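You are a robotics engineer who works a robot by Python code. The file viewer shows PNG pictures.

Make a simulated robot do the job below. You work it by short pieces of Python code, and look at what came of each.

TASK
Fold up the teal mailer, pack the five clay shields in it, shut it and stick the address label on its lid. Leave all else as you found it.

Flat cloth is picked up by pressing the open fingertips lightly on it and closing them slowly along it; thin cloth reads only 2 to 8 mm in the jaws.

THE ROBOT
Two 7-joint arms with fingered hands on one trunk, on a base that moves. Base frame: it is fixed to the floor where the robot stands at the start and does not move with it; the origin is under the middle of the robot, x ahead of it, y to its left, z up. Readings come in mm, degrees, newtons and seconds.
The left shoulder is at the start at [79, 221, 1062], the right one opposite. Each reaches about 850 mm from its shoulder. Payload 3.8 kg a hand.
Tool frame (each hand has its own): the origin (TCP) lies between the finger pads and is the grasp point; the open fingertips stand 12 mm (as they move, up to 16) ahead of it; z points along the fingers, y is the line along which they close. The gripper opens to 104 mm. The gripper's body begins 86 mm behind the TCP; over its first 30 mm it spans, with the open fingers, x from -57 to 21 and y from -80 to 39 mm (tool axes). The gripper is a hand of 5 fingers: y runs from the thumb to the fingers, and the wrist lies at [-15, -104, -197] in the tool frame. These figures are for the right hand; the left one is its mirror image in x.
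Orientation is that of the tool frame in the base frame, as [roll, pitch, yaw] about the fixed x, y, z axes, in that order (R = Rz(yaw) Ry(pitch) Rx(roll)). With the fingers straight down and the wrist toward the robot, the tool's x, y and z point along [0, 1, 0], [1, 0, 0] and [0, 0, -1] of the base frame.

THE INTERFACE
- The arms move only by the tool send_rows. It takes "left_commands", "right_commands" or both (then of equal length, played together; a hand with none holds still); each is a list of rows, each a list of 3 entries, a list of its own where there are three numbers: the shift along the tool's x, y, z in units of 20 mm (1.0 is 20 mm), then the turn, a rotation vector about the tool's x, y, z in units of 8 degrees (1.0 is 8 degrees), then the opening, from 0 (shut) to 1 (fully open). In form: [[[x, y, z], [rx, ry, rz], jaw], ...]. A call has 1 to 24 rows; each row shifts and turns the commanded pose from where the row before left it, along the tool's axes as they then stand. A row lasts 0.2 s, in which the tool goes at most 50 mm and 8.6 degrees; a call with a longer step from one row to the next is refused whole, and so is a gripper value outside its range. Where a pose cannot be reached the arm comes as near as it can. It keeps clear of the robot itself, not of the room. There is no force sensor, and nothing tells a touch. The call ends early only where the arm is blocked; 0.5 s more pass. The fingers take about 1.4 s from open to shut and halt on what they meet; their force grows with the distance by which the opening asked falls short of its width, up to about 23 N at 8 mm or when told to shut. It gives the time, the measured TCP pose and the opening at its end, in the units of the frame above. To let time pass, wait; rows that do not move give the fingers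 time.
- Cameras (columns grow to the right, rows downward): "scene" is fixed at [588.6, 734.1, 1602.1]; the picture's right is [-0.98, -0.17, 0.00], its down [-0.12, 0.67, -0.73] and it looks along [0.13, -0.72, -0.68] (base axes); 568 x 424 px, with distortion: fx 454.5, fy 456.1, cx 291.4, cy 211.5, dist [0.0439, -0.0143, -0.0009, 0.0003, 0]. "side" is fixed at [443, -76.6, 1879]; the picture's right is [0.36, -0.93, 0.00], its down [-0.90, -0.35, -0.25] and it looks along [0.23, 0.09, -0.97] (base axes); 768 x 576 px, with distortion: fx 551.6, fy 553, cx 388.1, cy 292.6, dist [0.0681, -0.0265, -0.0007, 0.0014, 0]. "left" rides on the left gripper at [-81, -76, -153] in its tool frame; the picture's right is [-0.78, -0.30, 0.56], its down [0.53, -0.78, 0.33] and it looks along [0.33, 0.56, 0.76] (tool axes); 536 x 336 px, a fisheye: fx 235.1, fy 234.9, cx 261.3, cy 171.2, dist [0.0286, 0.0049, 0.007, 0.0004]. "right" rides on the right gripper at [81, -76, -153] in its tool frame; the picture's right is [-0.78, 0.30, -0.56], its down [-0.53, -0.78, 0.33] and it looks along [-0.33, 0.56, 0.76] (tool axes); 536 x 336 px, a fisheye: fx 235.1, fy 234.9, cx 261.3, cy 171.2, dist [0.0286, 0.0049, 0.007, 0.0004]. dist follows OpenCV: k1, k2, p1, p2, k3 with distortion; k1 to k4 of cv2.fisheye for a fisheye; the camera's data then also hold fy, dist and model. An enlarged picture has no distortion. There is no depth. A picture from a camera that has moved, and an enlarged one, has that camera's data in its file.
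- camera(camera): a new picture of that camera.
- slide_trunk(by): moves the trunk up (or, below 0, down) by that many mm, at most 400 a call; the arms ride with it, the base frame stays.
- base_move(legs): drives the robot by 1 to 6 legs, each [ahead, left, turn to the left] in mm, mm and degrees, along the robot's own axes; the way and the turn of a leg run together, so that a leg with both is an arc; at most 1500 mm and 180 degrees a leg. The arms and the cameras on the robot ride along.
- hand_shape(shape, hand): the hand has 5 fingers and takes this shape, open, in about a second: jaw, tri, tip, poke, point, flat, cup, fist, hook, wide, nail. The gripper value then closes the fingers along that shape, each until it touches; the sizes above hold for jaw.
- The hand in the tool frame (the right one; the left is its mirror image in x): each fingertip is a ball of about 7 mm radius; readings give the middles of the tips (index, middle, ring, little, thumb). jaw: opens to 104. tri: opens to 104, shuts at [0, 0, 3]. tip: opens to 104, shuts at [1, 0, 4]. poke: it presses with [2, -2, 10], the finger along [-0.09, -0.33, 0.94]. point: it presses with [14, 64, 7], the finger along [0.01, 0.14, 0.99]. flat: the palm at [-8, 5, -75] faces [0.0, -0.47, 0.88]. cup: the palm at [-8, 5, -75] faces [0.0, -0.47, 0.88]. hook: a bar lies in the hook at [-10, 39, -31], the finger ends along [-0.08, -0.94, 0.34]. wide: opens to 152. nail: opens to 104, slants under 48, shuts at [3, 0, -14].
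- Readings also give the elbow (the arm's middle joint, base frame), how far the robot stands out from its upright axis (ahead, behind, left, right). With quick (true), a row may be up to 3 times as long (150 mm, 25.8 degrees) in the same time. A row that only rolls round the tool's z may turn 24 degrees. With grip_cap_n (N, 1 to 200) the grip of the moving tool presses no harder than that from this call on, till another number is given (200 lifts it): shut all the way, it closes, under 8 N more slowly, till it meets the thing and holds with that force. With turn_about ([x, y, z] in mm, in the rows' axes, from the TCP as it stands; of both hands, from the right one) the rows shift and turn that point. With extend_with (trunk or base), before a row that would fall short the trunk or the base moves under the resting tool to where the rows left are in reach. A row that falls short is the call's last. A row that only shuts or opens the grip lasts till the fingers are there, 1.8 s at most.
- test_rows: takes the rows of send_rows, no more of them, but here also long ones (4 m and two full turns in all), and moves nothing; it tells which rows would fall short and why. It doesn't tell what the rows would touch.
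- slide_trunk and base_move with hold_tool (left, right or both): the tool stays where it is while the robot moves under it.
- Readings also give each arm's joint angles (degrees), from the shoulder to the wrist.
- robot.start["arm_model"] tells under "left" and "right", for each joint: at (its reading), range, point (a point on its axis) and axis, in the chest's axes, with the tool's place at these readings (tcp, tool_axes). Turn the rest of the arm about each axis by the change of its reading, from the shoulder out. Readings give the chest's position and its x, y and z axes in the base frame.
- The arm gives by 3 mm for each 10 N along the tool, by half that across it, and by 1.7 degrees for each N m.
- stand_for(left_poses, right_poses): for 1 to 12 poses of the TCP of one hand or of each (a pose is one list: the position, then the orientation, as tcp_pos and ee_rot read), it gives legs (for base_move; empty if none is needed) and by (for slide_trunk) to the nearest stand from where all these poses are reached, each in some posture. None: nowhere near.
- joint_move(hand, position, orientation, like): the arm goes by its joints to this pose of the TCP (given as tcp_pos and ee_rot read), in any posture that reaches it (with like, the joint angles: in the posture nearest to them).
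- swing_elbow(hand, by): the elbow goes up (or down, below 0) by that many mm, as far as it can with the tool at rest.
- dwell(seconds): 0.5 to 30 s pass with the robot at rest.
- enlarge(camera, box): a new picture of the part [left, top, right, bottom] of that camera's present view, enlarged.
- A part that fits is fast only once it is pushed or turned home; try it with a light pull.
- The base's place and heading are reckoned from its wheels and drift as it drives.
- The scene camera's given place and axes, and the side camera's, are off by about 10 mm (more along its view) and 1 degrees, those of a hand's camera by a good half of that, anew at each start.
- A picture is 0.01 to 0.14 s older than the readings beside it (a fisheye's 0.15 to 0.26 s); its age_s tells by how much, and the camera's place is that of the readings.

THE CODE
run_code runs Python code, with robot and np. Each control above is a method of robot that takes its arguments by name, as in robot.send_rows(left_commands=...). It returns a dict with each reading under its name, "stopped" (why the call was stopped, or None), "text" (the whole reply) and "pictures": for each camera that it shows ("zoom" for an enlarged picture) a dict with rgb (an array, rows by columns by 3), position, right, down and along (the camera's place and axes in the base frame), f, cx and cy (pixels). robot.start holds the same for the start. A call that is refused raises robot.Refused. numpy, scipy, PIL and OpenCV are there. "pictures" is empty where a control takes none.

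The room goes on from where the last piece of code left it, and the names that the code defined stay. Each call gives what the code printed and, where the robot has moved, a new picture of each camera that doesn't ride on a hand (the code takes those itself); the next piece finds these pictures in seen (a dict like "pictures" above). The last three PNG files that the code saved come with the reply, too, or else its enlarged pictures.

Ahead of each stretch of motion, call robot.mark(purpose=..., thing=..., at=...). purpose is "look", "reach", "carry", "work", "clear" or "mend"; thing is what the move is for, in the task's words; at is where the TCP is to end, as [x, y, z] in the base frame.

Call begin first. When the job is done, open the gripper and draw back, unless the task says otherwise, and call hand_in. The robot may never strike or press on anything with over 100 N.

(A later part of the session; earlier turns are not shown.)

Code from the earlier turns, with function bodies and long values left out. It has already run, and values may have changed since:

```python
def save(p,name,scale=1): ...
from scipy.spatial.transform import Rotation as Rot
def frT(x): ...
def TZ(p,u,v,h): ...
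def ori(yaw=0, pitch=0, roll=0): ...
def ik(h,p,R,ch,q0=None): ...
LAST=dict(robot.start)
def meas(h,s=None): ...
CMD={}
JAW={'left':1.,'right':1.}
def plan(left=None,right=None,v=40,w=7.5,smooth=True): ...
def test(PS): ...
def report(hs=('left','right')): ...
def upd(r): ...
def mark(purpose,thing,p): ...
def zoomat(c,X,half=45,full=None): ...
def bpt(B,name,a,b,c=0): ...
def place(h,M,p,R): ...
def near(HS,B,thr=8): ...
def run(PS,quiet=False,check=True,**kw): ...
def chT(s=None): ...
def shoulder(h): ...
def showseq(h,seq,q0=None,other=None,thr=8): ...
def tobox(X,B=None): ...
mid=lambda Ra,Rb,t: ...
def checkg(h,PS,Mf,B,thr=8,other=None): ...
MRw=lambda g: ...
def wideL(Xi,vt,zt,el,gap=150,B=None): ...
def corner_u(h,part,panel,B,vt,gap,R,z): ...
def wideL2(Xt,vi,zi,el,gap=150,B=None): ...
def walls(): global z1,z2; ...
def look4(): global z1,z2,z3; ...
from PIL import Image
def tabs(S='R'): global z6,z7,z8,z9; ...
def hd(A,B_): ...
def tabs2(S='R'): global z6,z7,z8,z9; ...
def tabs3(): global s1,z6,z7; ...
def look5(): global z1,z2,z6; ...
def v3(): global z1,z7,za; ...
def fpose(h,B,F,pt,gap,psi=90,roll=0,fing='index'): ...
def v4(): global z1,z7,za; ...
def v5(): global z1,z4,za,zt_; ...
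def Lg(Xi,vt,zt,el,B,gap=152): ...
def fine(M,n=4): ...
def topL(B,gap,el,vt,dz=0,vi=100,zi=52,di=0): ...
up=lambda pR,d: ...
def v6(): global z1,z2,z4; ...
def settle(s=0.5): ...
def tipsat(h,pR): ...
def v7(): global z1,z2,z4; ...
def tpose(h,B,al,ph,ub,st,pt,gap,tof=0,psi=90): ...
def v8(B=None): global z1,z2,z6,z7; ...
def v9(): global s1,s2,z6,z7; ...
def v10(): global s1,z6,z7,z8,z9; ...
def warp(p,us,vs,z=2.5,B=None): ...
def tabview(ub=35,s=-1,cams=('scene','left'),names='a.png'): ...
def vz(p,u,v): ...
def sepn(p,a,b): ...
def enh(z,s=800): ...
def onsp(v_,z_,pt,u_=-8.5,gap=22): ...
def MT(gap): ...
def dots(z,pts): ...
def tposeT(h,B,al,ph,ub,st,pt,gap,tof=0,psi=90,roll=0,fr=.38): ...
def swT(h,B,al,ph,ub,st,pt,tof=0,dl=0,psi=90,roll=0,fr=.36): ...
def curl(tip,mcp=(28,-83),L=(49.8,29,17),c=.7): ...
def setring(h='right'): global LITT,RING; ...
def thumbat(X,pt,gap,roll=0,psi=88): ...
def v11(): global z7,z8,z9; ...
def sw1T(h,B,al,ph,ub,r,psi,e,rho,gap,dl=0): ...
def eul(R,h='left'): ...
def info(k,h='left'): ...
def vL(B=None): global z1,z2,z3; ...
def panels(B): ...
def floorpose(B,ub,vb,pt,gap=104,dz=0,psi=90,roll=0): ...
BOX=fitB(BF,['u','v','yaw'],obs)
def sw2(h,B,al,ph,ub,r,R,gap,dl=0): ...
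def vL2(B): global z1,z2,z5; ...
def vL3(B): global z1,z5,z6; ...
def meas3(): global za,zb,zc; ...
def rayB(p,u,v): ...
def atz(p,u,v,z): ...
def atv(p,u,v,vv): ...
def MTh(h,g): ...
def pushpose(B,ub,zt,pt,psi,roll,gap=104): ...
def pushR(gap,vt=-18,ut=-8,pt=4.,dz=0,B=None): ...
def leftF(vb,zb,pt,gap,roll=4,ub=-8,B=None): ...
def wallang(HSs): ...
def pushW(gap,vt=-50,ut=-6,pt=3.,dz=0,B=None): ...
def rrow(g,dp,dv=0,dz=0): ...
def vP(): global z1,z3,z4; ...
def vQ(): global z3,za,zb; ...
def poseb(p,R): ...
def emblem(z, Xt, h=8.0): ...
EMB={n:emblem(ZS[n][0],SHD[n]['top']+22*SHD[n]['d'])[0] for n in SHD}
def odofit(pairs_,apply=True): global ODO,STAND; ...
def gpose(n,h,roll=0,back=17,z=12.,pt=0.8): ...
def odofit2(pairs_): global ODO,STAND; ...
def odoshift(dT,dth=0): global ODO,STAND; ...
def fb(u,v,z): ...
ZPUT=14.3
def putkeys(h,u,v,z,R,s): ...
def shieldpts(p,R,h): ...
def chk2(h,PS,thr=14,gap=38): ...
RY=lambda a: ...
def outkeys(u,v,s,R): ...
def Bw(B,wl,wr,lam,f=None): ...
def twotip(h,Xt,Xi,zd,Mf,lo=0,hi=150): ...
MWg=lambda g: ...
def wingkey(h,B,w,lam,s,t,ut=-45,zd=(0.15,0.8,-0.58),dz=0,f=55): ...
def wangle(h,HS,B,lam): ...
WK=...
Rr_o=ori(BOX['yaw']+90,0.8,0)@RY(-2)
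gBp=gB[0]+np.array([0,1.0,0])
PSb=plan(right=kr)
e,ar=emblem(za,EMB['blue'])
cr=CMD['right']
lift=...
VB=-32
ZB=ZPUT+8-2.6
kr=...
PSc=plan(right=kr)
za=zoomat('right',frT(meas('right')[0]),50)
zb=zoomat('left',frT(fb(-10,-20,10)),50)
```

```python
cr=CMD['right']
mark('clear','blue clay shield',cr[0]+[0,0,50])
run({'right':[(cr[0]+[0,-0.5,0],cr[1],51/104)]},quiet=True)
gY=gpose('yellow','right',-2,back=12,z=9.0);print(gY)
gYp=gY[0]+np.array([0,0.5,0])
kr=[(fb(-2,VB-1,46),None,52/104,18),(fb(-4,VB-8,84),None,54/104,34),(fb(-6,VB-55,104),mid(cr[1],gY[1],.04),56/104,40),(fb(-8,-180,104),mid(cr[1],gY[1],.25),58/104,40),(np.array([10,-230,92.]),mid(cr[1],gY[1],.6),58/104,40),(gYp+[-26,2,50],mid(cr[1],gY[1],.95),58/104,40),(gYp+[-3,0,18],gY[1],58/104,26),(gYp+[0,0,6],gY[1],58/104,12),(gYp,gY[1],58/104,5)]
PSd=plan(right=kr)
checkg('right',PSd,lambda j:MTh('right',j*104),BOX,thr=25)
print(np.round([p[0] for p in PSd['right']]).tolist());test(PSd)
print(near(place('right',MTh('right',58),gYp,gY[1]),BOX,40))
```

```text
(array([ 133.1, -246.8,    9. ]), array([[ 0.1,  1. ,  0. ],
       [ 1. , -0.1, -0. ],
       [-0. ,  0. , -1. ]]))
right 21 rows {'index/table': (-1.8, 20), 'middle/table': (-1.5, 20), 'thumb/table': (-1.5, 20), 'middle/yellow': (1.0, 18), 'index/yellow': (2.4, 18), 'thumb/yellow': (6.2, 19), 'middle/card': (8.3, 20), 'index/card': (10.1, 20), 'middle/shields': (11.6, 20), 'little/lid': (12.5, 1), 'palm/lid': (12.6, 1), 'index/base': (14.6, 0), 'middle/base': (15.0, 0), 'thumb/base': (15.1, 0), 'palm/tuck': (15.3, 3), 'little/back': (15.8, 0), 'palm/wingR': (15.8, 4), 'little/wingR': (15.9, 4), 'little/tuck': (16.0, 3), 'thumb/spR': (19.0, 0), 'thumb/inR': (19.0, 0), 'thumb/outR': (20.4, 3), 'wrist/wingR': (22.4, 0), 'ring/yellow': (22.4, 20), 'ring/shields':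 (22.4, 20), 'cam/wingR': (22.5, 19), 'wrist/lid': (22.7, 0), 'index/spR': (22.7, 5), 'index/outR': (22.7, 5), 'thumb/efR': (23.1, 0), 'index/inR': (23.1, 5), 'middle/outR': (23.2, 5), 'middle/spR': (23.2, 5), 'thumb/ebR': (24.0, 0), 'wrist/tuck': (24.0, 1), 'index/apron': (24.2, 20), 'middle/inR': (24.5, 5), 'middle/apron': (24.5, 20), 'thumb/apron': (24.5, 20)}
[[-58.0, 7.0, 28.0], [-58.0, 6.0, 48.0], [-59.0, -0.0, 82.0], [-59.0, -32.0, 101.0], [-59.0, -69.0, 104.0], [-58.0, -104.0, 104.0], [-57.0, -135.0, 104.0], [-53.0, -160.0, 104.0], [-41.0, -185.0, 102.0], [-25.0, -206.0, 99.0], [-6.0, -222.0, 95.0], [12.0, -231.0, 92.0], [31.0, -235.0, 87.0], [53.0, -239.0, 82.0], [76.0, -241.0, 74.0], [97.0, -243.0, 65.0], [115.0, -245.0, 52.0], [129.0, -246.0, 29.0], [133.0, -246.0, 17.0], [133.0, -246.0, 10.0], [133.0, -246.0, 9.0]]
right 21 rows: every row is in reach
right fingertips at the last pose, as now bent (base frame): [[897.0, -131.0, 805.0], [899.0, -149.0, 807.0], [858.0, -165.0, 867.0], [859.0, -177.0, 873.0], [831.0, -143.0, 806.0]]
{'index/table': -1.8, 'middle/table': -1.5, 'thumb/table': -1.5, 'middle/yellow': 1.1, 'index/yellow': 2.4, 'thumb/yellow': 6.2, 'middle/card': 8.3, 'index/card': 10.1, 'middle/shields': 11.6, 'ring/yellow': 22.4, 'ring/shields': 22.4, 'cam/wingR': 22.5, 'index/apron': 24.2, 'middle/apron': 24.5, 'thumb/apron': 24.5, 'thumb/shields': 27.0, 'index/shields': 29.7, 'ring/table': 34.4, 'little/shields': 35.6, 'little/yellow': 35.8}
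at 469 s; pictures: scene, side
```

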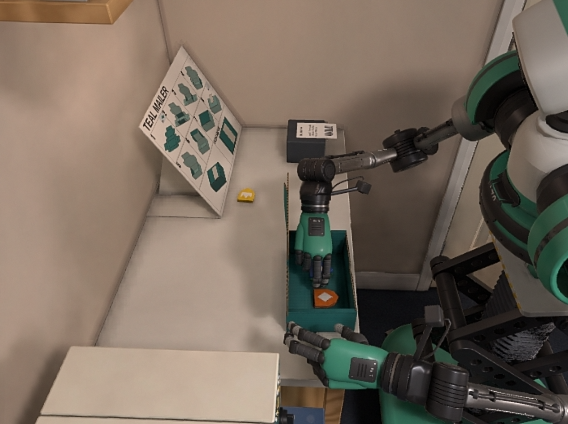

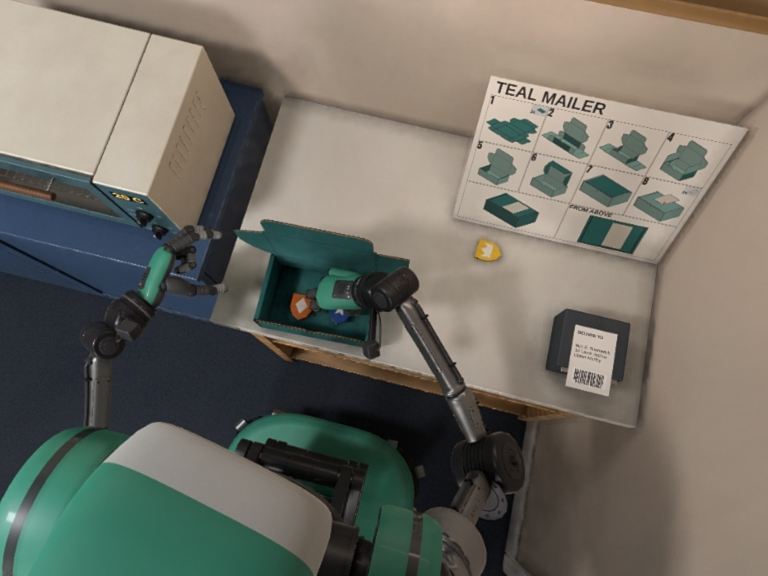

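```python
zb=zoomat('left',frT(fb(-10,0,10)),56);za=zoomat('right',frT(meas('right')[0]),60);Image.fromarray(np.hstack([np.array(enh(za,600)),np.array(enh(zb,600))])).save('a.png');report(('right',))
```

```text
right tcp [-58.    6.5  18.1] err [-0.2 -0.3 -1.6] rot err [-0.1 -0.  -0.3] gap 51.4 q [ 43.  24. -42. 103.  67. -82. -43.] elbow [-276. -315.  120.]
   tips [[-68.0, 38.0, 14.6], [-50.0, 39.4, 15.9], [-34.4, -0.7, 76.2], [-22.9, -0.3, 82.2], [-56.6, -27.9, 14.4]]
at 469 s; pictures: a.png
```

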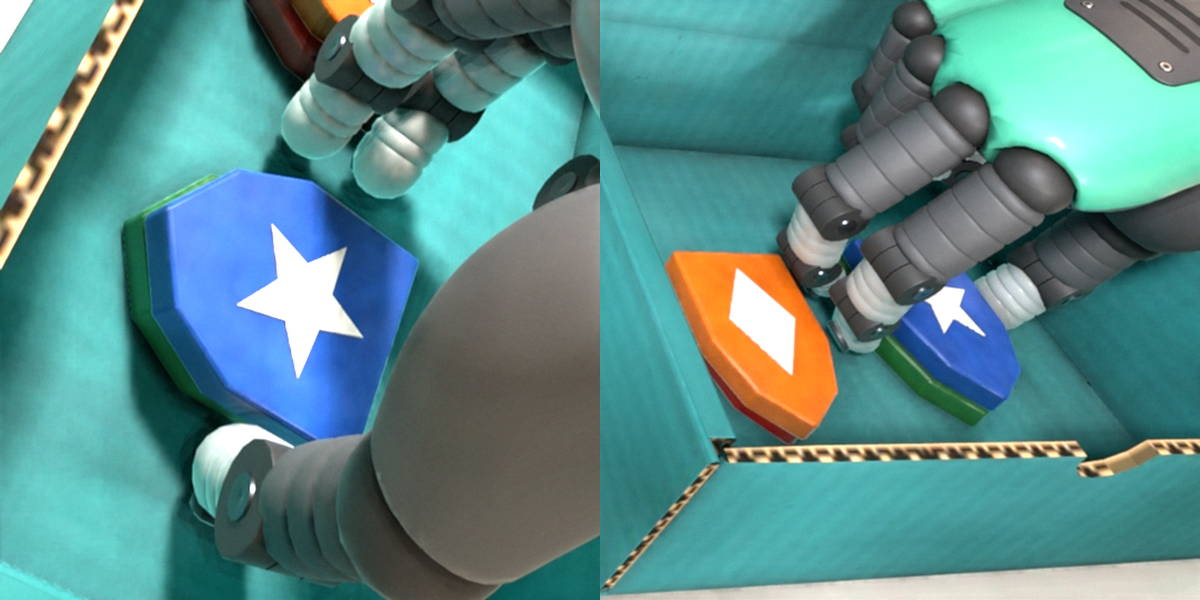

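```python
PSd['right']=[(p+np.array([-1.0,0,1.0])*min(1,max(0,(i-13)/4)),R,j) for i,(p,R,j) in enumerate(PSd['right'])]
mark('reach','yellow clay shield',PSd['right'][-1][0])
run(PSd);settle(0.5)
za=zoomat('right',frT(meas('right')[0]),54);zb=zoomat('scene',frT(meas('right')[0]),28);Image.fromarray(np.hstack([np.array(enh(za,600)),np.array(enh(zb,600))[:600,:600]])).save('a.png') if np.array(enh(zb,600)).shape[0]==600 else Image.fromarray(np.array(enh(za,600))).save('a.png')
```

```text
right tcp [ 133.  -245.5   12.4] err [0.8 0.8 2.4] rot err [ 0.2 -0.  -0. ] gap 56.5 q [ 43.  30. -26.  87.  23. -73.  26.] elbow [-280. -348.  133.]
   tips [[169.5, -240.2, 8.7], [168.5, -257.2, 10.1], [123.7, -268.4, 68.7], [121.4, -278.3, 75.4], [95.4, -243.6, 8.9]]
at 474 s; pictures: scene, side, a.png
```

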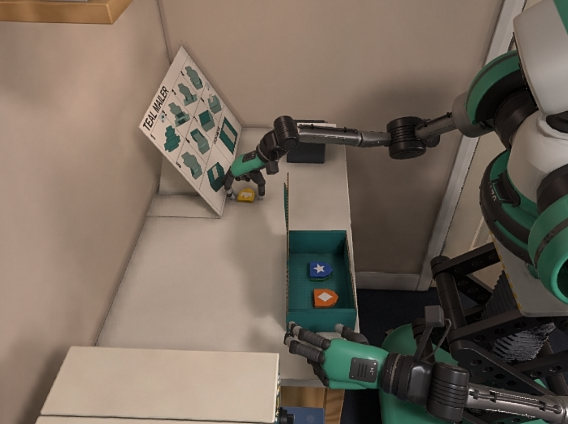

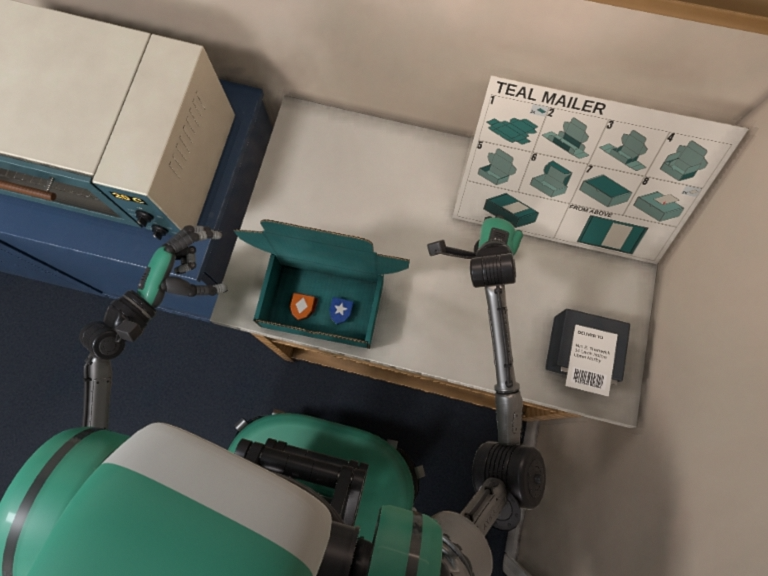

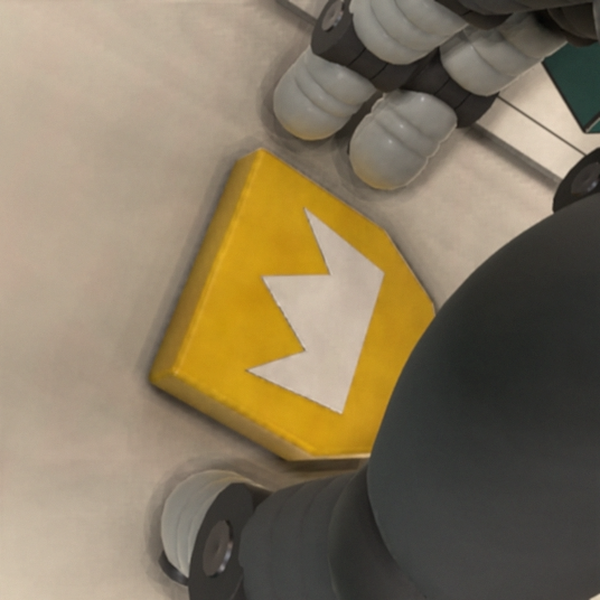

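```python
for nm,(u_,v_) in [('far flat',(262,150)),('near flat',(178,376)),('far knee',(388,233)),('near knee',(313,455))]:
    print(nm,np.round(TZ(za,u_*536/600,v_*536/600,8),1))
```

```text
far flat [ 153.5 -234.8    8. ]
near flat [ 112.5 -232.3    8. ]
far knee [ 151.7 -263.1    8. ]
near knee [ 110.3 -258.6    8. ]
at 474 s; pictures: none, as the robot has not moved
```

```python
cr=CMD['right'];p_=cr[0]+[1,-2.5,-1.6]
run({'right':[(p_,cr[1],JAW['right']),(p_,cr[1],25/104)]},grip_cap_n=10)
settle(0.5)
za=zoomat('right',frT(meas('right')[0]),54);Image.fromarray(np.array(enh(za,600))).save('a.png')
```

```text
right tcp [ 132.4 -249.    13.4] err [-0.7 -0.2  5. ] rot err [ 0.2  0.2 -0.1] gap 35.7 q [ 44.  30. -26.  87.  23. -73.  25.] elbow [-278. -346.  132.]
   tips [[152.3, -241.9, 9.7], [152.4, -258.6, 10.4], [123.6, -271.1, 75.7], [121.1, -282.1, 81.2], [100.1, -246.3, 10.7]]
at 477 s; pictures: scene, side, a.png
```

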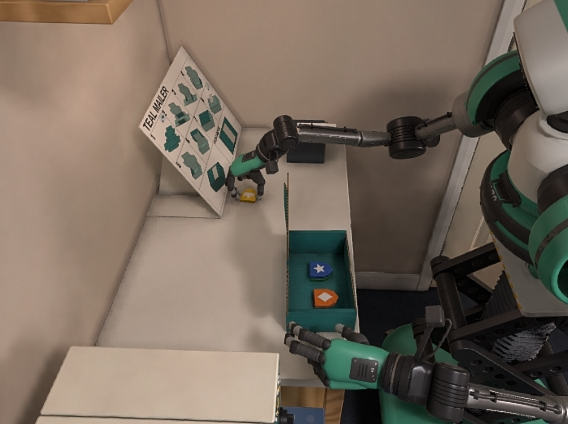

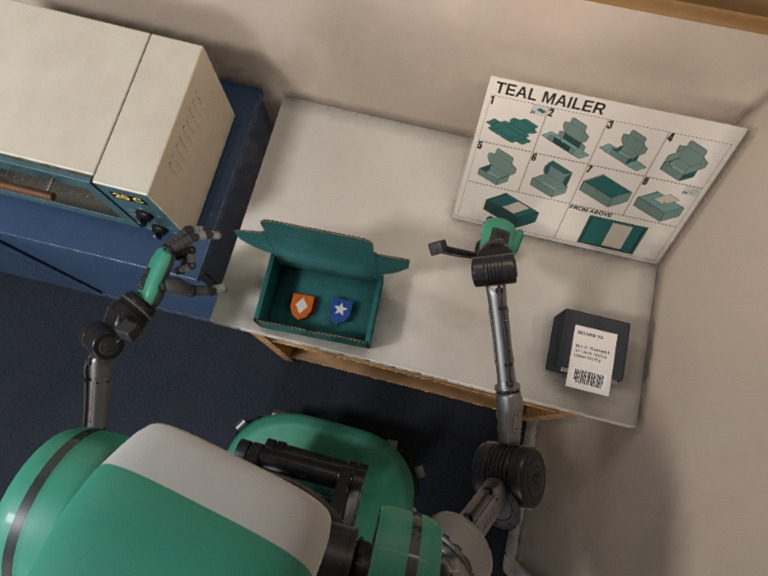

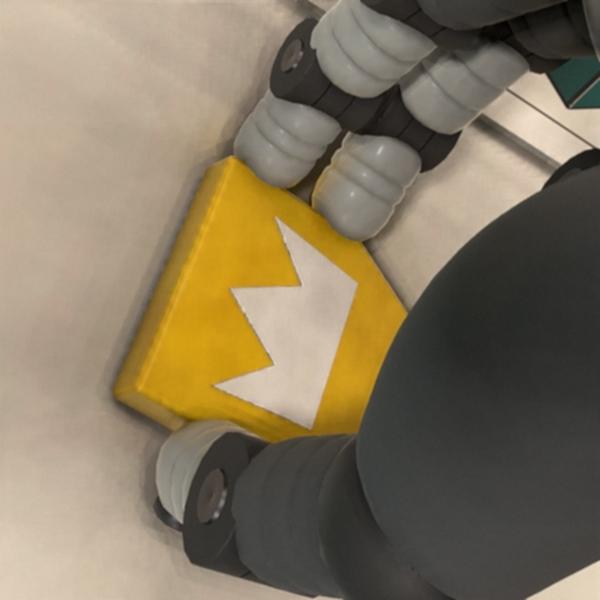

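```python
cr=CMD['right']
mark('carry','yellow clay shield',fb(-14,-31,28))
run({'right':[(cr[0]+[0,0,dz],cr[1],JAW['right']) for dz in (4,10,18)]})
za=zoomat('right',frT(meas('right')[0]),54);Image.fromarray(np.array(enh(za,600))).save('a.png')
cr=CMD['right']
UY=-13;VY=-31;ZY=ZPUT+16-2.0
kr=[(cr[0]+[-10,0,30],mid(cr[1],Rr_o,.05),None,16),(np.array([60,-245,85.]),mid(cr[1],Rr_o,.35),None,36),(np.array([-25,-205,102.]),mid(cr[1],Rr_o,.72),None,36),(fb(UY,-150,104),mid(cr[1],Rr_o,.95),None,38),(fb(UY,VY-40,101),Rr_o,None,34),(fb(UY,VY-3,78),Rr_o,None,26),(fb(UY,VY,ZY+14),Rr_o,None,22),(fb(UY,VY,ZY+3),Rr_o,None,8),(fb(UY,VY,ZY),Rr_o,None,3)]
PSe=plan(right=kr);chk2('right',PSe,thr=20);print(np.round([p[0] for p in PSe['right']]).tolist())
```

```text
right tcp [ 133.7 -248.1   25.3] err [ 0.5  0.7 -1.1] rot err [ 0.1 -0.  -0. ] gap 34.5 q [ 44.  30. -26.  88.  23. -75.  25.] elbow [-279. -348.  137.]
   tips [[155.4, -241.1, 21.9], [154.1, -257.9, 22.3], [126.9, -271.4, 92.7], [125.0, -282.9, 97.7], [102.6, -246.1, 21.8]]
right 23 rows {'index/yellow': (13.7, 0), 'middle/yellow': (14.1, 0), 'thumb/yellow': (14.9, 0), 'index/base': (15.2, 22), 'middle/base': (15.7, 22), 'thumb/base': (15.8, 22), 'index/table': (17.2, 22), 'middle/table': (17.7, 22), 'thumb/table': (17.8, 22)}
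  shield (np.float64(16.89693672381411), 15)
[[132.0, -249.0, 37.0], [126.0, -249.0, 52.0], [118.0, -249.0, 62.0], [103.0, -248.0, 70.0], [85.0, -247.0, 77.0], [66.0, -246.0, 83.0], [49.0, -243.0, 88.0], [31.0, -238.0, 92.0], [13.0, -231.0, 96.0], [-5.0, -221.0, 100.0], [-21.0, -208.0, 102.0], [-37.0, -190.0, 103.0], [-52.0, -157.0, 104.0], [-62.0, -121.0, 104.0], [-65.0, -87.0, 104.0], [-66.0, -52.0, 102.0], [-67.0, -23.0, 99.0], [-69.0, 1.0, 84.0], [-69.0, 7.0, 64.0], [-69.0, 8.0, 43.0], [-69.0, 8.0, 34.0], [-69.0, 8.0, 29.0], [-69.0, 8.0, 28.0]]
at 478 s; pictures: scene, side, a.png
```

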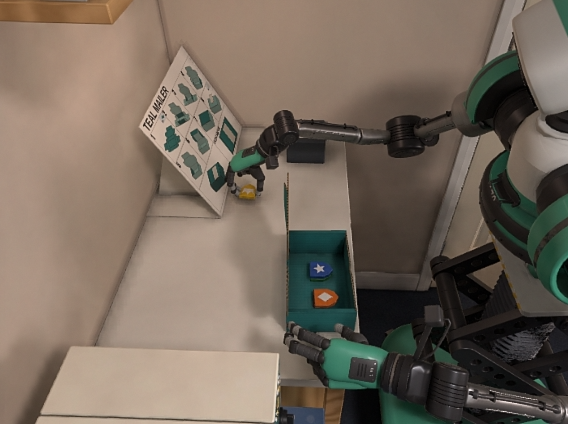

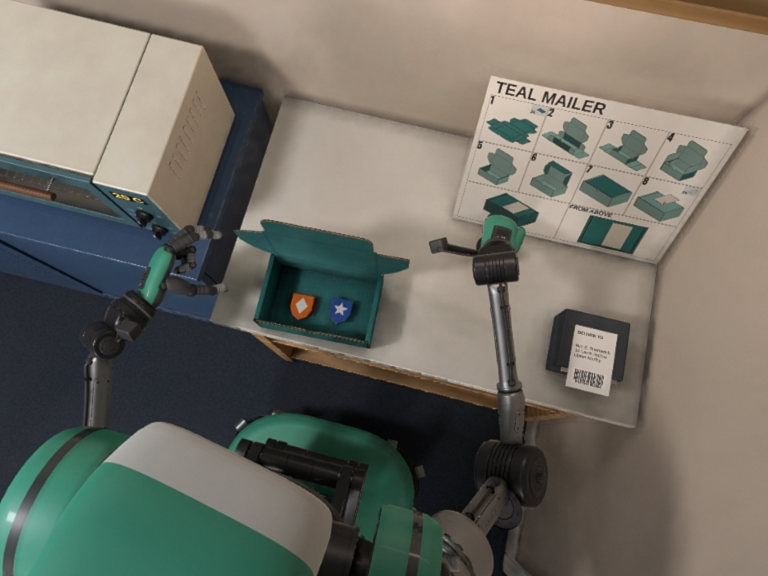

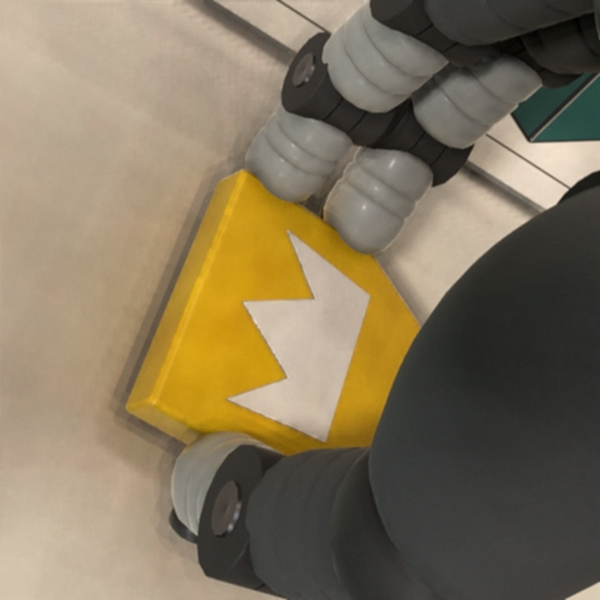

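```python
za=zoomat('right',frT(meas('right')[0]),54);Image.fromarray(np.array(enh(za,600))).save('a.png')
zb=zoomat('scene',frT(meas('right')[0]),20);save(zb,'b.png',1.5)
```

```text
at 478 s; pictures: a.png, b.png
```

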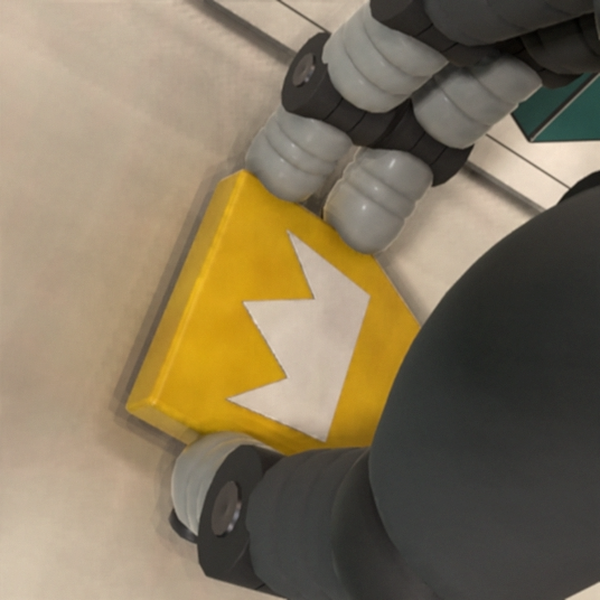

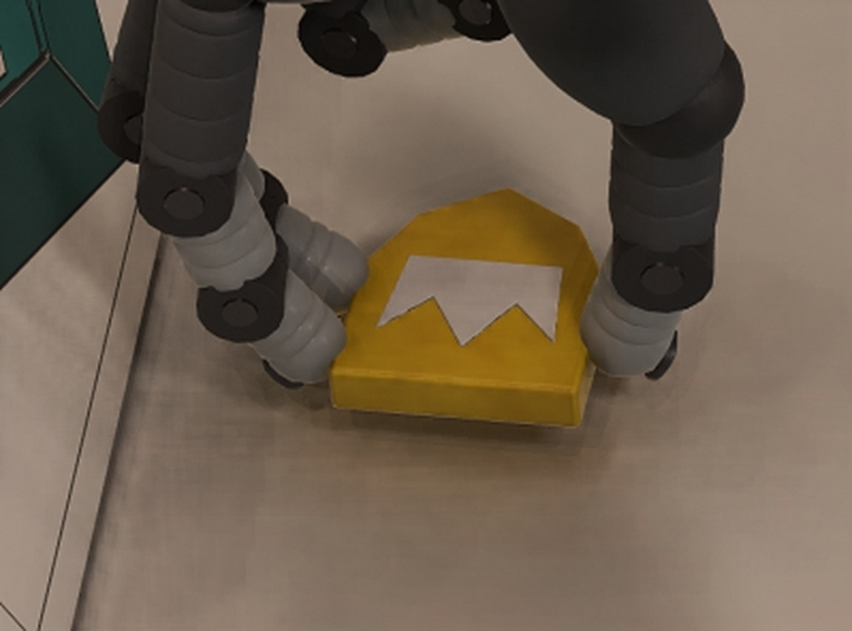

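```python
run(PSe);settle(0.5)
za=zoomat('right',frT(meas('right')[0]),54);zb=zoomat('left',frT(fb(-10,-20,16)),50);Image.fromarray(np.hstack([np.array(enh(za,600)),np.array(enh(zb,600))])).save('a.png')
```

```text
right tcp [-69.2   9.   31.7] err [-0.3  1.3  3.4] rot err [ 0.2 -0.2  0.1] gap 35.2 q [ 44.  26. -42. 106.  68. -83. -41.] elbow [-276. -322.  119.]
   tips [[-78.2, 28.8, 27.7], [-60.7, 29.2, 28.7], [-45.6, 5.1, 99.2], [-33.9, 4.6, 104.3], [-66.8, -23.0, 28.1]]
at 483 s; pictures: scene, side, a.png
```

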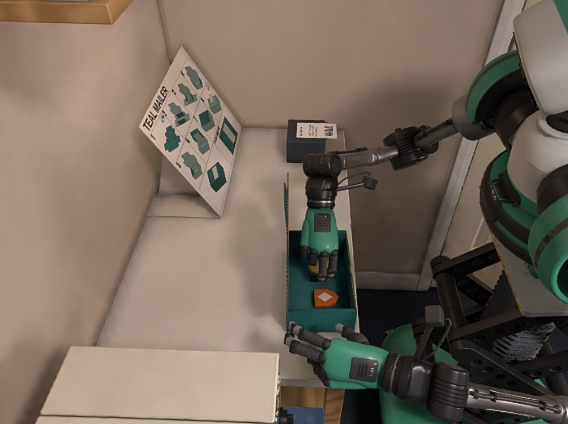

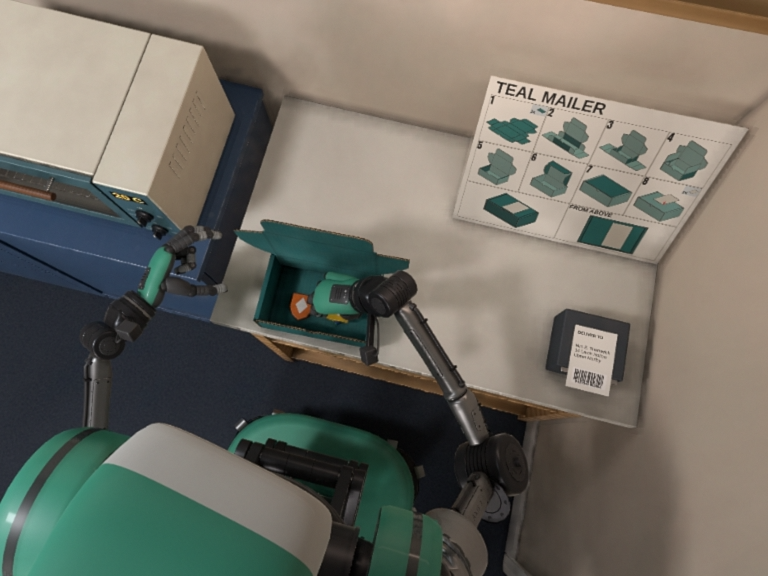

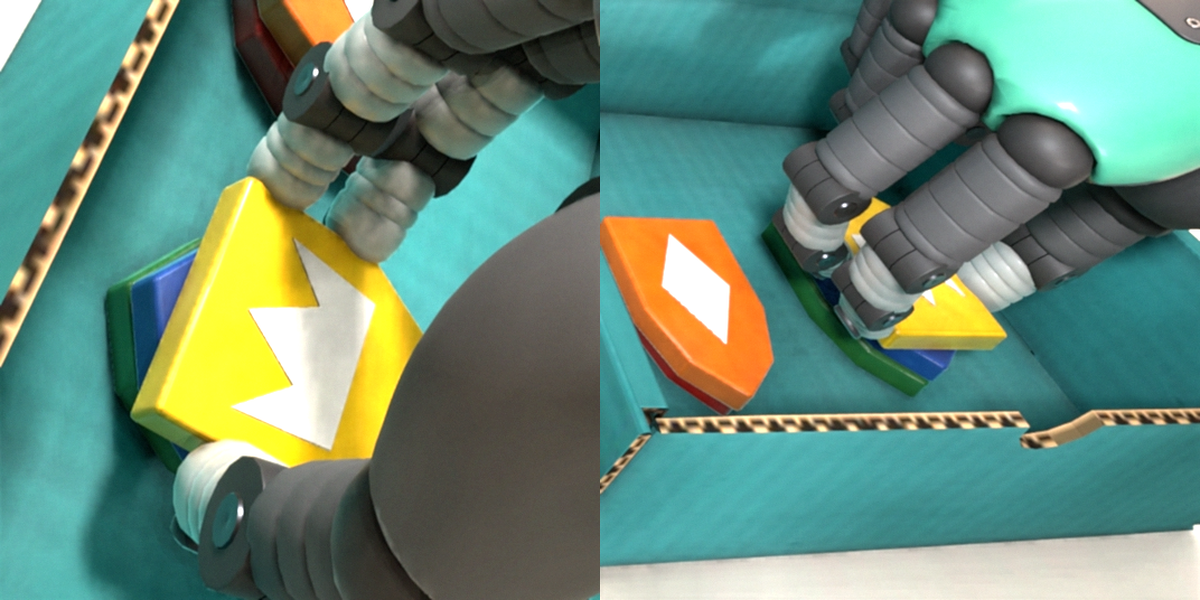

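```python
cr=CMD['right']
mark('clear','yellow clay shield',cr[0]+[0,0,50])
run({'right':[(cr[0],cr[1],51/104)]});settle(0.5)
za=zoomat('right',frT(meas('right')[0]),54);zb=zoomat('left',frT(fb(-10,-20,16)),50);Image.fromarray(np.hstack([np.array(enh(za,600)),np.array(enh(zb,600))])).save('a.png')
for n,(T_,poly) in panels(BOX).items():
    if n in('lid','tuck','wingL','wingR','front','back'): print(n,np.round(poly,1).tolist(),np.round(T_[:3,3],1))
```

```text
right tcp [-69.3   8.   27.9] err [-0.5  0.3 -0.4] rot err [-0.2 -0.   0.1] gap 51.5 q [ 43.  26. -42. 106.  68. -83. -41.] elbow [-274. -320.  119.]
   tips [[-79.6, 39.5, 23.0], [-61.3, 41.9, 24.0], [-46.5, 1.8, 84.0], [-35.6, 1.2, 91.8], [-67.7, -26.1, 24.9]]
front [[-133.2, -106.0], [-66.7, -106.0], [-66.7, 106.0], [-133.2, 106.0]] [-123.9   36.2  -65.7]
back [[66.7, -106.0], [133.5, -106.0], [133.5, 106.0], [66.7, 106.0]] [ 10.3  42.4 -65.7]
lid [[133.5, -97.5], [263.5, -97.5], [263.5, 97.5], [133.5, 97.5]] [  9.1  42.4 -65.7]
tuck [[263.5, -92.5], [305.0, -92.5], [319.0, -86.0], [324.5, -72.0], [324.5, 72.0], [319.0, 86.0], [305.0, 92.5], [263.5, 92.5]] [  9.1  42.4 -65.7]
wingL [[136.5, 97.5], [257.0, 97.5], [236.5, 155.0], [192.0, 155.0], [170.0, 143.0], [153.0, 130.0], [143.0, 118.0], [138.0, 107.0]] [  9.1  42.4 -65.7]
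wingR [[136.5, -97.5], [257.0, -97.5], [236.5, -155.0], [192.0, -155.0], [170.0, -143.0], [153.0, -130.0], [143.0, -118.0], [138.0, -107.0]] [  0.6  41.6 -65.7]
at 485 s; pictures: scene, side, a.png
```

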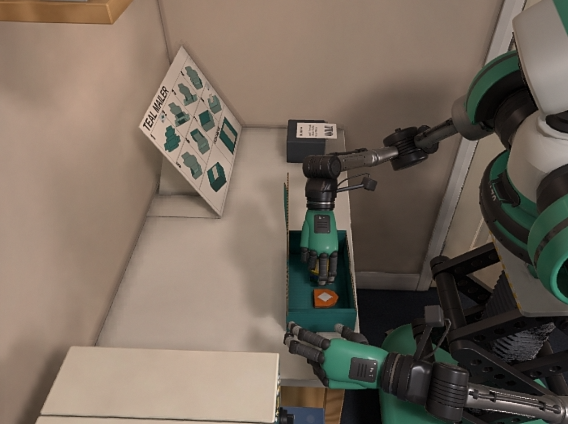

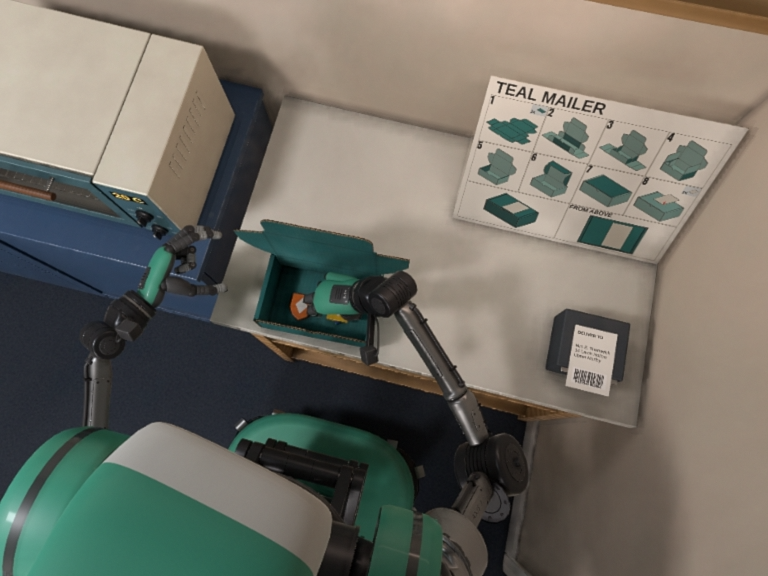

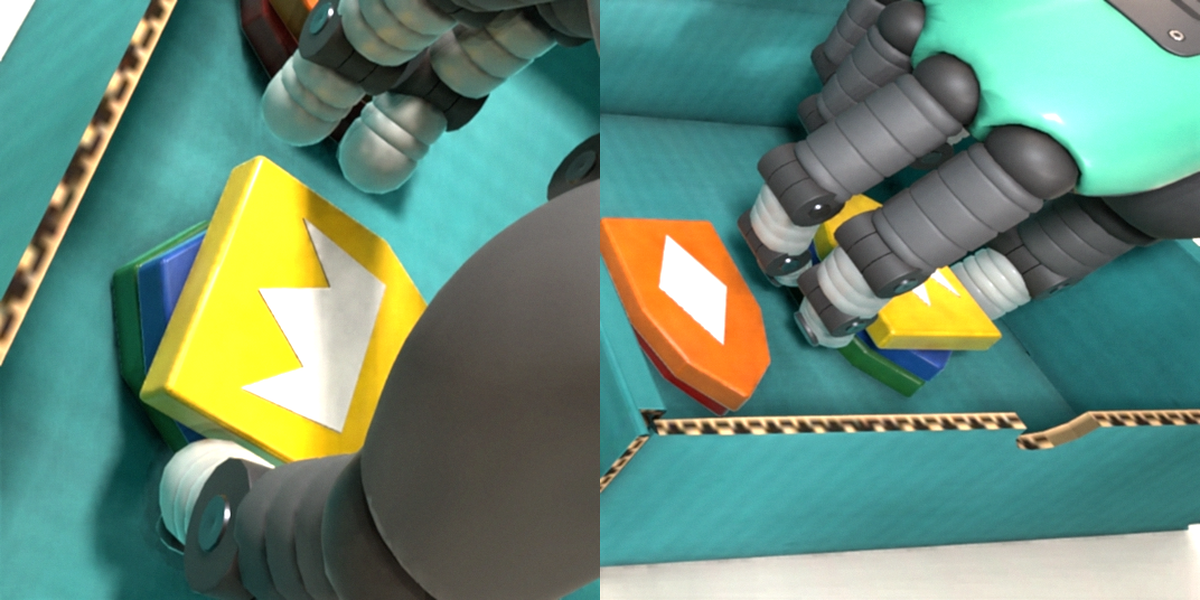

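```python
def flapkey(B,f,lam,lead,r=45,v=-15,yaw=0):
    Bx=Bw(B,B['wingL'],B['wingR'],lam,f)
    p=bpt(Bx,'tuck',263.5+r,v,0)
    R=Rot.from_euler('z',B['yaw'],degrees=True).as_matrix()@ori(0,f+lam+lead,0)@RY(yaw)
    return p-R@np.array([0,0,3.5]),R,MTh('right',3),Bx
for yaw in (0,20,-20):
    print('yaw',yaw)
    seq=[flapkey(BOX,f,0,ld,yaw=yaw) for f,ld in[(0,8),(15,15),(30,15),(50,12),(70,6),(90,0),(105,-6)]]
    showseq('right',seq,q0=[40,30,-20,100,20,-70,20],thr=10)
print(np.array([j['range'] for j in robot.start['arm_model']['right']['joints']]) if 'joints' in robot.start['arm_model']['right'] else robot.start['arm_model']['right'].keys())
```

```text
yaw 0
[  9.  27. 246.] [113.  26. -88. 111.  60. -87.  82.] e 0 d 403 oth None {'index/tuck': 0.2, 'middle/tuck': 0.2, 'thumb/tuck': 1.0}
[ -4.  27. 244.] [109.  28. -93. 126.  32. -93.  95.] e 0 d 334 oth None {'index/tuck': 0.0, 'middle/tuck': 0.0, 'thumb/tuck': 0.8}
[-16.  26. 239.] [  73.   26.  -76.  132.  -11. -100.   74.] e 0 d 306 oth None {'index/tuck': 0.0, 'middle/tuck': 0.0, 'thumb/tuck': 0.8}
[-28.  26. 228.] [ 26.  16. -58. 132. -58. -69.  56.] e 0 d 307 oth None {'index/tuck': 0.1, 'middle/tuck': 0.1, 'thumb/tuck': 0.9}
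[-37.  25. 214.] [ 19.  19. -59. 126. -83. -59.  76.] e 0 d 335 oth None {'index/tuck': 0.2, 'middle/tuck': 0.2, 'thumb/tuck': 1.0}
[-39.  25. 198.] [  26.   24.  -68.  115. -101.  -68.   96.] e 0 d 383 oth None {'index/tuck': 0.2, 'middle/tuck': 0.2, 'thumb/tuck': 1.0}
[-38.  25. 186.] [  32.   24.  -73.  106. -109.  -76.  105.] e 0 d 421 oth None {'middle/tuck': 0.1, 'index/tuck': 0.1, 'thumb/tuck': 0.9}
yaw 20
[  9.  26. 246.] [ 91.  36. -69. 118.  53. -79.  81.] e 0 d 372 oth None {'index/tuck': -0.2, 'middle/tuck': 0.6, 'thumb/tuck': 1.0, 'ring/tuck': 2.9, 'little/tuck': 7.8}
[ -4.  26. 244.] [ 80.  40. -69. 133.  20. -77.  86.] e 0 d 305 oth None {'index/tuck': -0.7, 'thumb/tuck': 0.8, 'middle/tuck': 0.8, 'ring/tuck': 2.9, 'little/tuck': 7.7}
[-16.  25. 239.] [ 55.  37. -60. 138.  -9. -73.  77.] e 0 d 279 oth None {'index/tuck': -0.7, 'thumb/tuck': 0.8, 'middle/tuck': 0.8, 'ring/tuck': 2.9, 'little/tuck': 7.7}
[-28.  24. 228.] [ 31.  34. -55. 138. -43. -54.  76.] e 0 d 282 oth None {'index/tuck': -0.5, 'middle/tuck': 0.8, 'thumb/tuck': 0.9, 'ring/tuck': 2.8, 'little/tuck': 7.7}
[-36.  24. 214.] [ 18.  32. -52. 131. -77. -40.  94.] e 0 d 313 oth None {'index/tuck': -0.1, 'middle/tuck': 0.5, 'thumb/tuck': 1.0, 'ring/tuck': 3.0, 'little/tuck': 7.7}
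[-39.  24. 198.] [ 35.  39. -72. 120. -98. -59. 117.] e 0 d 363 oth None {'index/tuck': 0.2, 'middle/tuck': 0.2, 'thumb/tuck': 1.0, 'ring/tuck': 3.4, 'little/tuck': 7.8}
[-38.  24. 186.] [  44.   38.  -82.  111. -106.  -70.  124.] e 0 d 402 oth None {'middle/tuck': -0.2, 'index/tuck': 0.4, 'thumb/tuck': 0.9, 'ring/tuck': 3.7, 'little/tuck': 8.2}
yaw -20
[  9.  29. 246.] [ 127.   12. -102.  101.   69.  -93.   79.] e 0 d 441 oth None {'middle/tuck': -0.2, 'index/tuck': 0.6, 'thumb/tuck': 1.0}
[ -4.  28. 244.] [ 129.   10. -108.  116.   50.  -99.  100.] e 0 d 382 oth None {'middle/tuck': -0.8, 'index/tuck': 0.8, 'thumb/tuck': 0.8}
[-16.  27. 239.] [ 130.    4. -115.  121.   40. -108.  114.] e 0 d 360 oth None {'middle/tuck': -0.8, 'index/tuck': 0.8, 'thumb/tuck': 0.8}
[-28.  27. 228.] [ 139.  -15. -130.  120.   45. -114.  140.] e 0 d 361 oth None {'middle/tuck': -0.5, 'index/tuck': 0.7, 'thumb/tuck': 0.9}
[-36.  26. 214.] [ 137.  -22. -139.  115.   51. -114.  157.] e [41.3 10.8] d 385 oth None {'middle/tuck': -0.1, 'index/tuck': 0.5, 'thumb/tuck': 1.0}
[-39.  26. 198.] [ 125.  -22. -146.  105.   54. -114.  169.] e [95.9 28.1] d 427 oth None {'middle/tuck': 0.2, 'index/tuck': 0.2, 'thumb/tuck': 1.0}
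[-38.  26. 186.] [ 114.  -22. -146.   96.   49. -114.  171.] e [113.6  39. ] d 462 oth None {'index/tuck': -0.2, 'middle/tuck': 0.4, 'thumb/tuck': 0.9, 'cam/outL': 4.4, 'cam/spL': 7.4, 'cam/front': 7.4, 'cam/efL': 8.8}
dict_keys(['at', 'range', 'point', 'axis', 'slides', 'tcp', 'tool_axes'])
at 485 s; pictures: none, as the robot has not moved
```

```python
print(robot.start['arm_model']['right']['range'])
def ikseq(h,seq,du=0,dv=0,dz=0,q0=None):
    c=chT();c=(c[0]+np.array([du,dv,dz]),c[1]);qq=LAST[h+'_joint angles'] if q0 is None else q0
    for it in seq:
        p,R=it[:2];qq,e,pts,m_=ik(h,p,R,c,qq);wr=p+R@np.array([15 if h=='left' else -15,-104,-197])
        print('  ',np.round(p),np.round(qq),'e',np.round(e,1) if e[0]>.5 else 0,'d',round(np.linalg.norm(wr-shoulder(h)-[du,dv,dz])),'m',round(m_))
    return qq
Y1=[flapkey(BOX,f,0,ld) for f,ld in[(0,8),(30,15),(70,6),(105,-6)]]
Y2={h:[wingkey(h,BOX,*a) for a in (WK[0],WK[2],WK[4],WK[6],WK[8])] for h in('left','right')}
LBP=[(np.array([-97,-471,74.5]),ori(0,p_,0)) for p_ in(60,75,90)]
LBQ=[(fb(-45,-10,88),ori(BOX['yaw'],p_,0)) for p_ in(60,75,90)]
for du,dv in((-80,0),(-130,0),(-130,-60)):
    print('shift',du,dv)
    print(' Y1');ikseq('right',Y1,du,dv,q0=[60,30,-40,100,20,-70,30])
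    print(' Y2 r');ikseq('right',Y2['right'],du,dv,q0=[0,20,0,120,60,-44,14])
    print(' Y2 l');ikseq('left',Y2['left'],du,dv)
    print(' label');ikseq('right',LBP,du,dv,q0=[0,30,0,100,-60,-60,30]);ikseq('right',LBQ,du,dv,q0=[20,20,-50,110,-80,-60,70])
```

```text
[[-66.0, 170.0], [-23.0, 147.0], [-147.0, 147.0], [2.0, 144.0], [-164.0, 164.0], [-115.0, 115.0], [-172.0, 172.0]]
shift -80 0
 Y1
   [  9.  27. 246.] [106.  22. -83.  93.  56. -82.  69.] e 0 d 470 m 33
   [-16.  26. 239.] [ 74.  26. -72. 119.  -8. -87.  73.] e 0 d 368 m 25
   [-37.  25. 214.] [ 36.  21. -61. 114. -72. -62.  82.] e 0 d 387 m 30
   [-38.  25. 186.] [  41.   20.  -72.   93. -103.  -74.  113.] e 0 d 470 m 41
 Y2 r
   [-34. -83. 102.] [  7.  23. -11. 118.  39. -31.  39.] e 0 d 371 m 26
   [-53. -84. 106.] [  1.  27. -13. 120.  40. -15.  37.] e 0 d 364 m 24
   [-58. -69. 114.] [ 30.  58. -48. 111.  50.  14.  44.] e 0 d 400 m 33
   [-77. -71. 102.] [ 27.  57. -50. 109.  44.  25.  44.] e 0 d 410 m 35
   [-87. -71.  89.] [ 19.  57. -43. 113.  51.  18.  40.] e 0 d 393 m 31
 Y2 l
   [-45. 163. 102.] [ -1.  23.  -0. 122.  43. -31.  36.] e 0 d 352 m 22
   [-65. 162. 106.] [ -8.  28.  -3. 124.  46. -14.  32.] e 0 d 346 m 20
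   [-68. 147. 114.] [ 14.  65. -33. 115.  54.  17.  41.] e 0 d 383 m 29
   [-87. 147. 102.] [ 12.  64. -37. 113.  48.  29.  40.] e 0 d 395 m 31
   [-97. 147.  89.] [  5.  64. -32. 116.  58.  23.  36.] e 0 d 378 m 28
 label
   [ -97. -471.   74.] [-21.  30.  31. 105. -28.  19.  68.] e 0 d 425 m 39
   [ -97. -471.   74.] [-10.  18.  32.  95. -23.  38.  53.] e 0 d 464 m 41
   [ -97. -471.   74.] [-3. 18. 29. 81. -8. 56. 38.] e 0 d 510 m 41
   [-102.   27.   88.] [ 13.  18. -56. 117. -77. -57.  79.] e 0 d 377 m 27
   [-102.   27.   88.] [ 20.  21. -65. 107. -95. -65.  99.] e 0 d 419 m 37
   [-102.   27.   88.] [  28.   21.  -74.   93. -107.  -78.  113.] e 0 d 469 m 37
shift -130 0
 Y1
   [  9.  27. 246.] [101.  16. -77.  80.  51. -80.  60.] e 0 d 514 m 35
   [-16.  26. 239.] [ 74.  24. -70. 109.  -7. -79.  72.] e 0 d 409 m 35
   [-37.  25. 214.] [ 43.  19. -61. 105. -69. -59.  87.] e 0 d 424 m 39
   [-38.  25. 186.] [  48.   17.  -73.   83. -100.  -74.  119.] e 0 d 505 m 40
 Y2 r
   [-34. -83. 102.] [ 17.  22. -14. 108.  42. -30.  38.] e 0 d 415 m 36
   [-53. -84. 106.] [ 12.  27. -17. 110.  44. -15.  35.] e 0 d 406 m 34
   [-58. -69. 114.] [ 46.  55. -61. 101.  48.  16.  50.] e 0 d 442 m 43
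   [-77. -71. 102.] [ 39.  53. -58.  99.  42.  26.  50.] e 0 d 450 m 45
   [-87. -71.  89.] [ 32.  53. -52. 103.  47.  18.  48.] e 0 d 433 m 41
 Y2 l
   [-45. 163. 102.] [ 10.  23.  -4. 112.  44. -31.  36.] e 0 d 395 m 32
   [-65. 162. 106.] [  3.  28.  -7. 114.  47. -15.  32.] e 0 d 387 m 30
   [-68. 147. 114.] [ 32.  62. -48. 105.  51.  17.  47.] e 0 d 424 m 39
   [-87. 147. 102.] [ 28.  60. -48. 103.  46.  28.  46.] e 0 d 433 m 41
   [-97. 147.  89.] [ 20.  60. -41. 107.  54.  21.  43.] e 0 d 415 m 37
 label
   [ -97. -471.   74.] [-12.  36.  23.  98. -22.  16.  63.] e 0 d 451 m 46
   [ -97. -471.   74.] [ -2.  22.  26.  88. -19.  35.  49.] e 0 d 489 m 45
   [ -97. -471.   74.] [ 6. 20. 24. 72. -8. 55. 35.] e 0 d 535 m 43
   [-102.   27.   88.] [ 20.  16. -55. 110. -71. -55.  80.] e 0 d 406 m 34
   [-102.   27.   88.] [ 26.  19. -64. 100. -91. -62. 102.] e 0 d 446 m 42
   [-102.   27.   88.] [  34.   18.  -74.   86. -103.  -76.  117.] e 0 d 495 m 39
shift -130 -60
 Y1
   [  9.  27. 246.] [104.   6. -80.  70.  52. -79.  62.] e 0 d 542 m 29
   [-16.  26. 239.] [ 77.  13. -73. 100.  -9. -81.  74.] e 0 d 444 m 34
   [-37.  25. 214.] [ 47.  10. -65.  97. -70. -63.  87.] e 0 d 457 m 33
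   [-38.  25. 186.] [ 50.   7. -76.  73. -99. -76. 117.] e 0 d 533 m 30
 Y2 r
   [-34. -83. 102.] [ 20.  18. -22. 107.  26. -30.  51.] e 0 d 418 m 37
   [-53. -84. 106.] [ 15.  20. -23. 109.  20. -17.  52.] e 0 d 409 m 35
   [-58. -69. 114.] [ 37.  42. -49. 101.  36.   6.  52.] e 0 d 442 m 43
   [-77. -71. 102.] [ 33.  42. -50.  99.  33.  17.  50.] e 0 d 449 m 45
   [-87. -71.  89.] [ 26.  40. -44. 103.  38.   9.  47.] e 0 d 432 m 41
 Y2 l
   [-45. 163. 102.] [  8.  26.   4. 110.  61. -33.  22.] e 0 d 407 m 34
   [-65. 162. 106.] [  1.  30.   2. 112.  77. -18.   6.] e 0 d 399 m 32
   [-68. 147. 114.] [ 10.  15.  13. 101.  97. -48. -34.] e 0 d 439 m 38
   [-87. 147. 102.] [  8.   9.  17.  99. 105. -54. -48.] e 0 d 448 m 32
   [-97. 147.  89.] [  3.  11.  15. 104. 101. -48. -37.] e 0 d 430 m 34
 label
   [ -97. -471.   74.] [-13.  30.  19. 107. -26.   9.  61.] e 0 d 418 m 37
   [ -97. -471.   74.] [ -5.  17.  23.  96. -19.  30.  43.] e 0 d 458 m 40
   [ -97. -471.   74.] [ 1. 17. 18. 82. -2. 51. 27.] e 0 d 507 m 40
   [-102.   27.   88.] [ 27.   8. -62. 101. -72. -61.  81.] e 0 d 441 m 31
   [-102.   27.   88.] [ 31.  10. -69.  91. -90. -66. 100.] e 0 d 477 m 33
   [-102.   27.   88.] [  37.    8.  -76.   77. -103.  -78.  115.] e 0 d 524 m 31
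at 485 s; pictures: none, as the robot has not moved
```

```python
cr=CMD['right']
kr=[(fb(UY,VY-1,50),None,52/104,18),(fb(UY-3,VY-2,90),None,50/104,32),(fb(-24,-32,128),ori(BOX['yaw']+76,2,0),44/104,32)]
PSf=plan(right=kr);checkg('right',PSf,lambda j:MTh('right',j*104),BOX,thr=16)
print(near(place('left',MRw(1),*CMD['left']),BOX,40))
print(LAST['left_tcp_pos'],LAST.get('robot x, y, heading',None),[k for k in LAST])
```

```text
right 6 rows {}
{'little/oven': 17.0, 'ring/oven': 21.3, 'middle/oven': 27.1}
[625.5, 303.7, 924.0] [207.8, 33.0, 7.0] ['stopped', 'text', 't', 'left_tcp_pos', 'left_ee_rot', 'left_finger_gap', 'left_shape', 'left_fingertips', 'left_joint angles', 'left_elbow', 'right_tcp_pos', 'right_ee_rot', 'right_finger_gap', 'right_shape', 'right_fingertips', 'right_joint angles', 'right_elbow', 'trunk travel left (down, up)', 'robot x, y, heading', 'stands out', 'chest position', 'chest axes', 'pictures', 'arm_model', "left joints allow a turn about the tool's z of", 'left hand out of reach, approached as far as the arm can', "right joints allow a turn about the tool's z of"]
at 485 s; pictures: none, as the robot has not moved
```

```python
cl=CMD['left']
PSf=plan(right=kr,left=[(cl[0]+[-4,-14,-4],None,90/104,6)])
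print(near(place('left',MRw(1),*PSf['left'][-1][:2]),BOX,40))
mark('clear','clay shields',PSf['right'][-1][0])
run(PSf,grip_cap_n=200)
zl0=zoomat('left',frT(fb(0,30,60)),90)
mark('reach','mailer lid flap',Y1[0][0])
r=upd(robot.base_move(legs=[[-110,0,0]],hold_tool='both'));print(r['text'][:300])
report()
```

```text
{'little/oven': 31.4, 'ring/oven': 35.2}
left tcp [-53.9 211.  120.1] err [ 0.2 -0.5  0.3] rot err [-0.   0.1  0.1] gap 89.5 q [-19.  12.  19. 137.  62. -41.  16.] elbow [-551.  305.   70.]
   tips [[-7.1, 220.4, 144.3], [-5.7, 230.3, 128.7], [-84.5, 264.6, 124.8], [-86.8, 275.2, 117.6], [-98.9, 191.3, 99.8]]
right tcp [-81.    7.2 127.6] err [-1.2  1.  -0.4] rot err [ 0.2 -0.5 -0. ] gap 44.2 q [ 49.  26. -37. 118.  67. -89. -17.] elbow [-256. -323.  136.]
   tips [[-84.3, 37.1, 124.8], [-66.5, 33.7, 125.4], [-58.4, -6.7, 182.3], [-47.8, -10.4, 189.5], [-86.2, -22.6, 123.3]]
t: 489.7
left_tcp_pos: [620.6, 288.4, 919.3]
left_ee_rot: [143.9, 53.1, 87.7]
left_finger_gap: 89.5
left_shape: tri
left_fingertips: [[-9.1, 52.6, 3.6], [9.4, 51.6, 4.5], [24.9, -7.3, -56.2], [36.7, -8.4, -61.6], [0.0, -53.1, 2.9]]
left_joint angles: [4.8, 15.6, 10.3, 118.2, 54.8, -42.8, 20.9]
left_
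left tcp [-55.5 210.7 119.3] err [-1.4 -0.8 -0.5] rot err [-0.   0.2  0. ] gap 89.5 q [  5.  16.  10. 118.  55. -43.  21.] elbow [-547.  316.   52.]
   tips [[-8.7, 220.0, 143.4], [-7.3, 230.0, 127.9], [-86.0, 264.3, 124.1], [-88.4, 274.9, 116.9], [-100.6, 191.0, 99.1]]
right tcp [-81.4   7.9 129.1] err [-1.6  1.7  1.1] rot err [ 0.2 -0.   0.2] gap 44.2 q [ 60.  18. -38.  90.  69. -87. -31.] elbow [-323. -286.  173.]
   tips [[-84.8, 37.9, 126.3], [-67.0, 34.5, 126.8], [-58.4, -5.9, 183.6], [-47.3, -9.8, 190.7], [-86.5, -21.9, 124.8]]
at 490 s; pictures: scene, side, 1986_zoom.png
```

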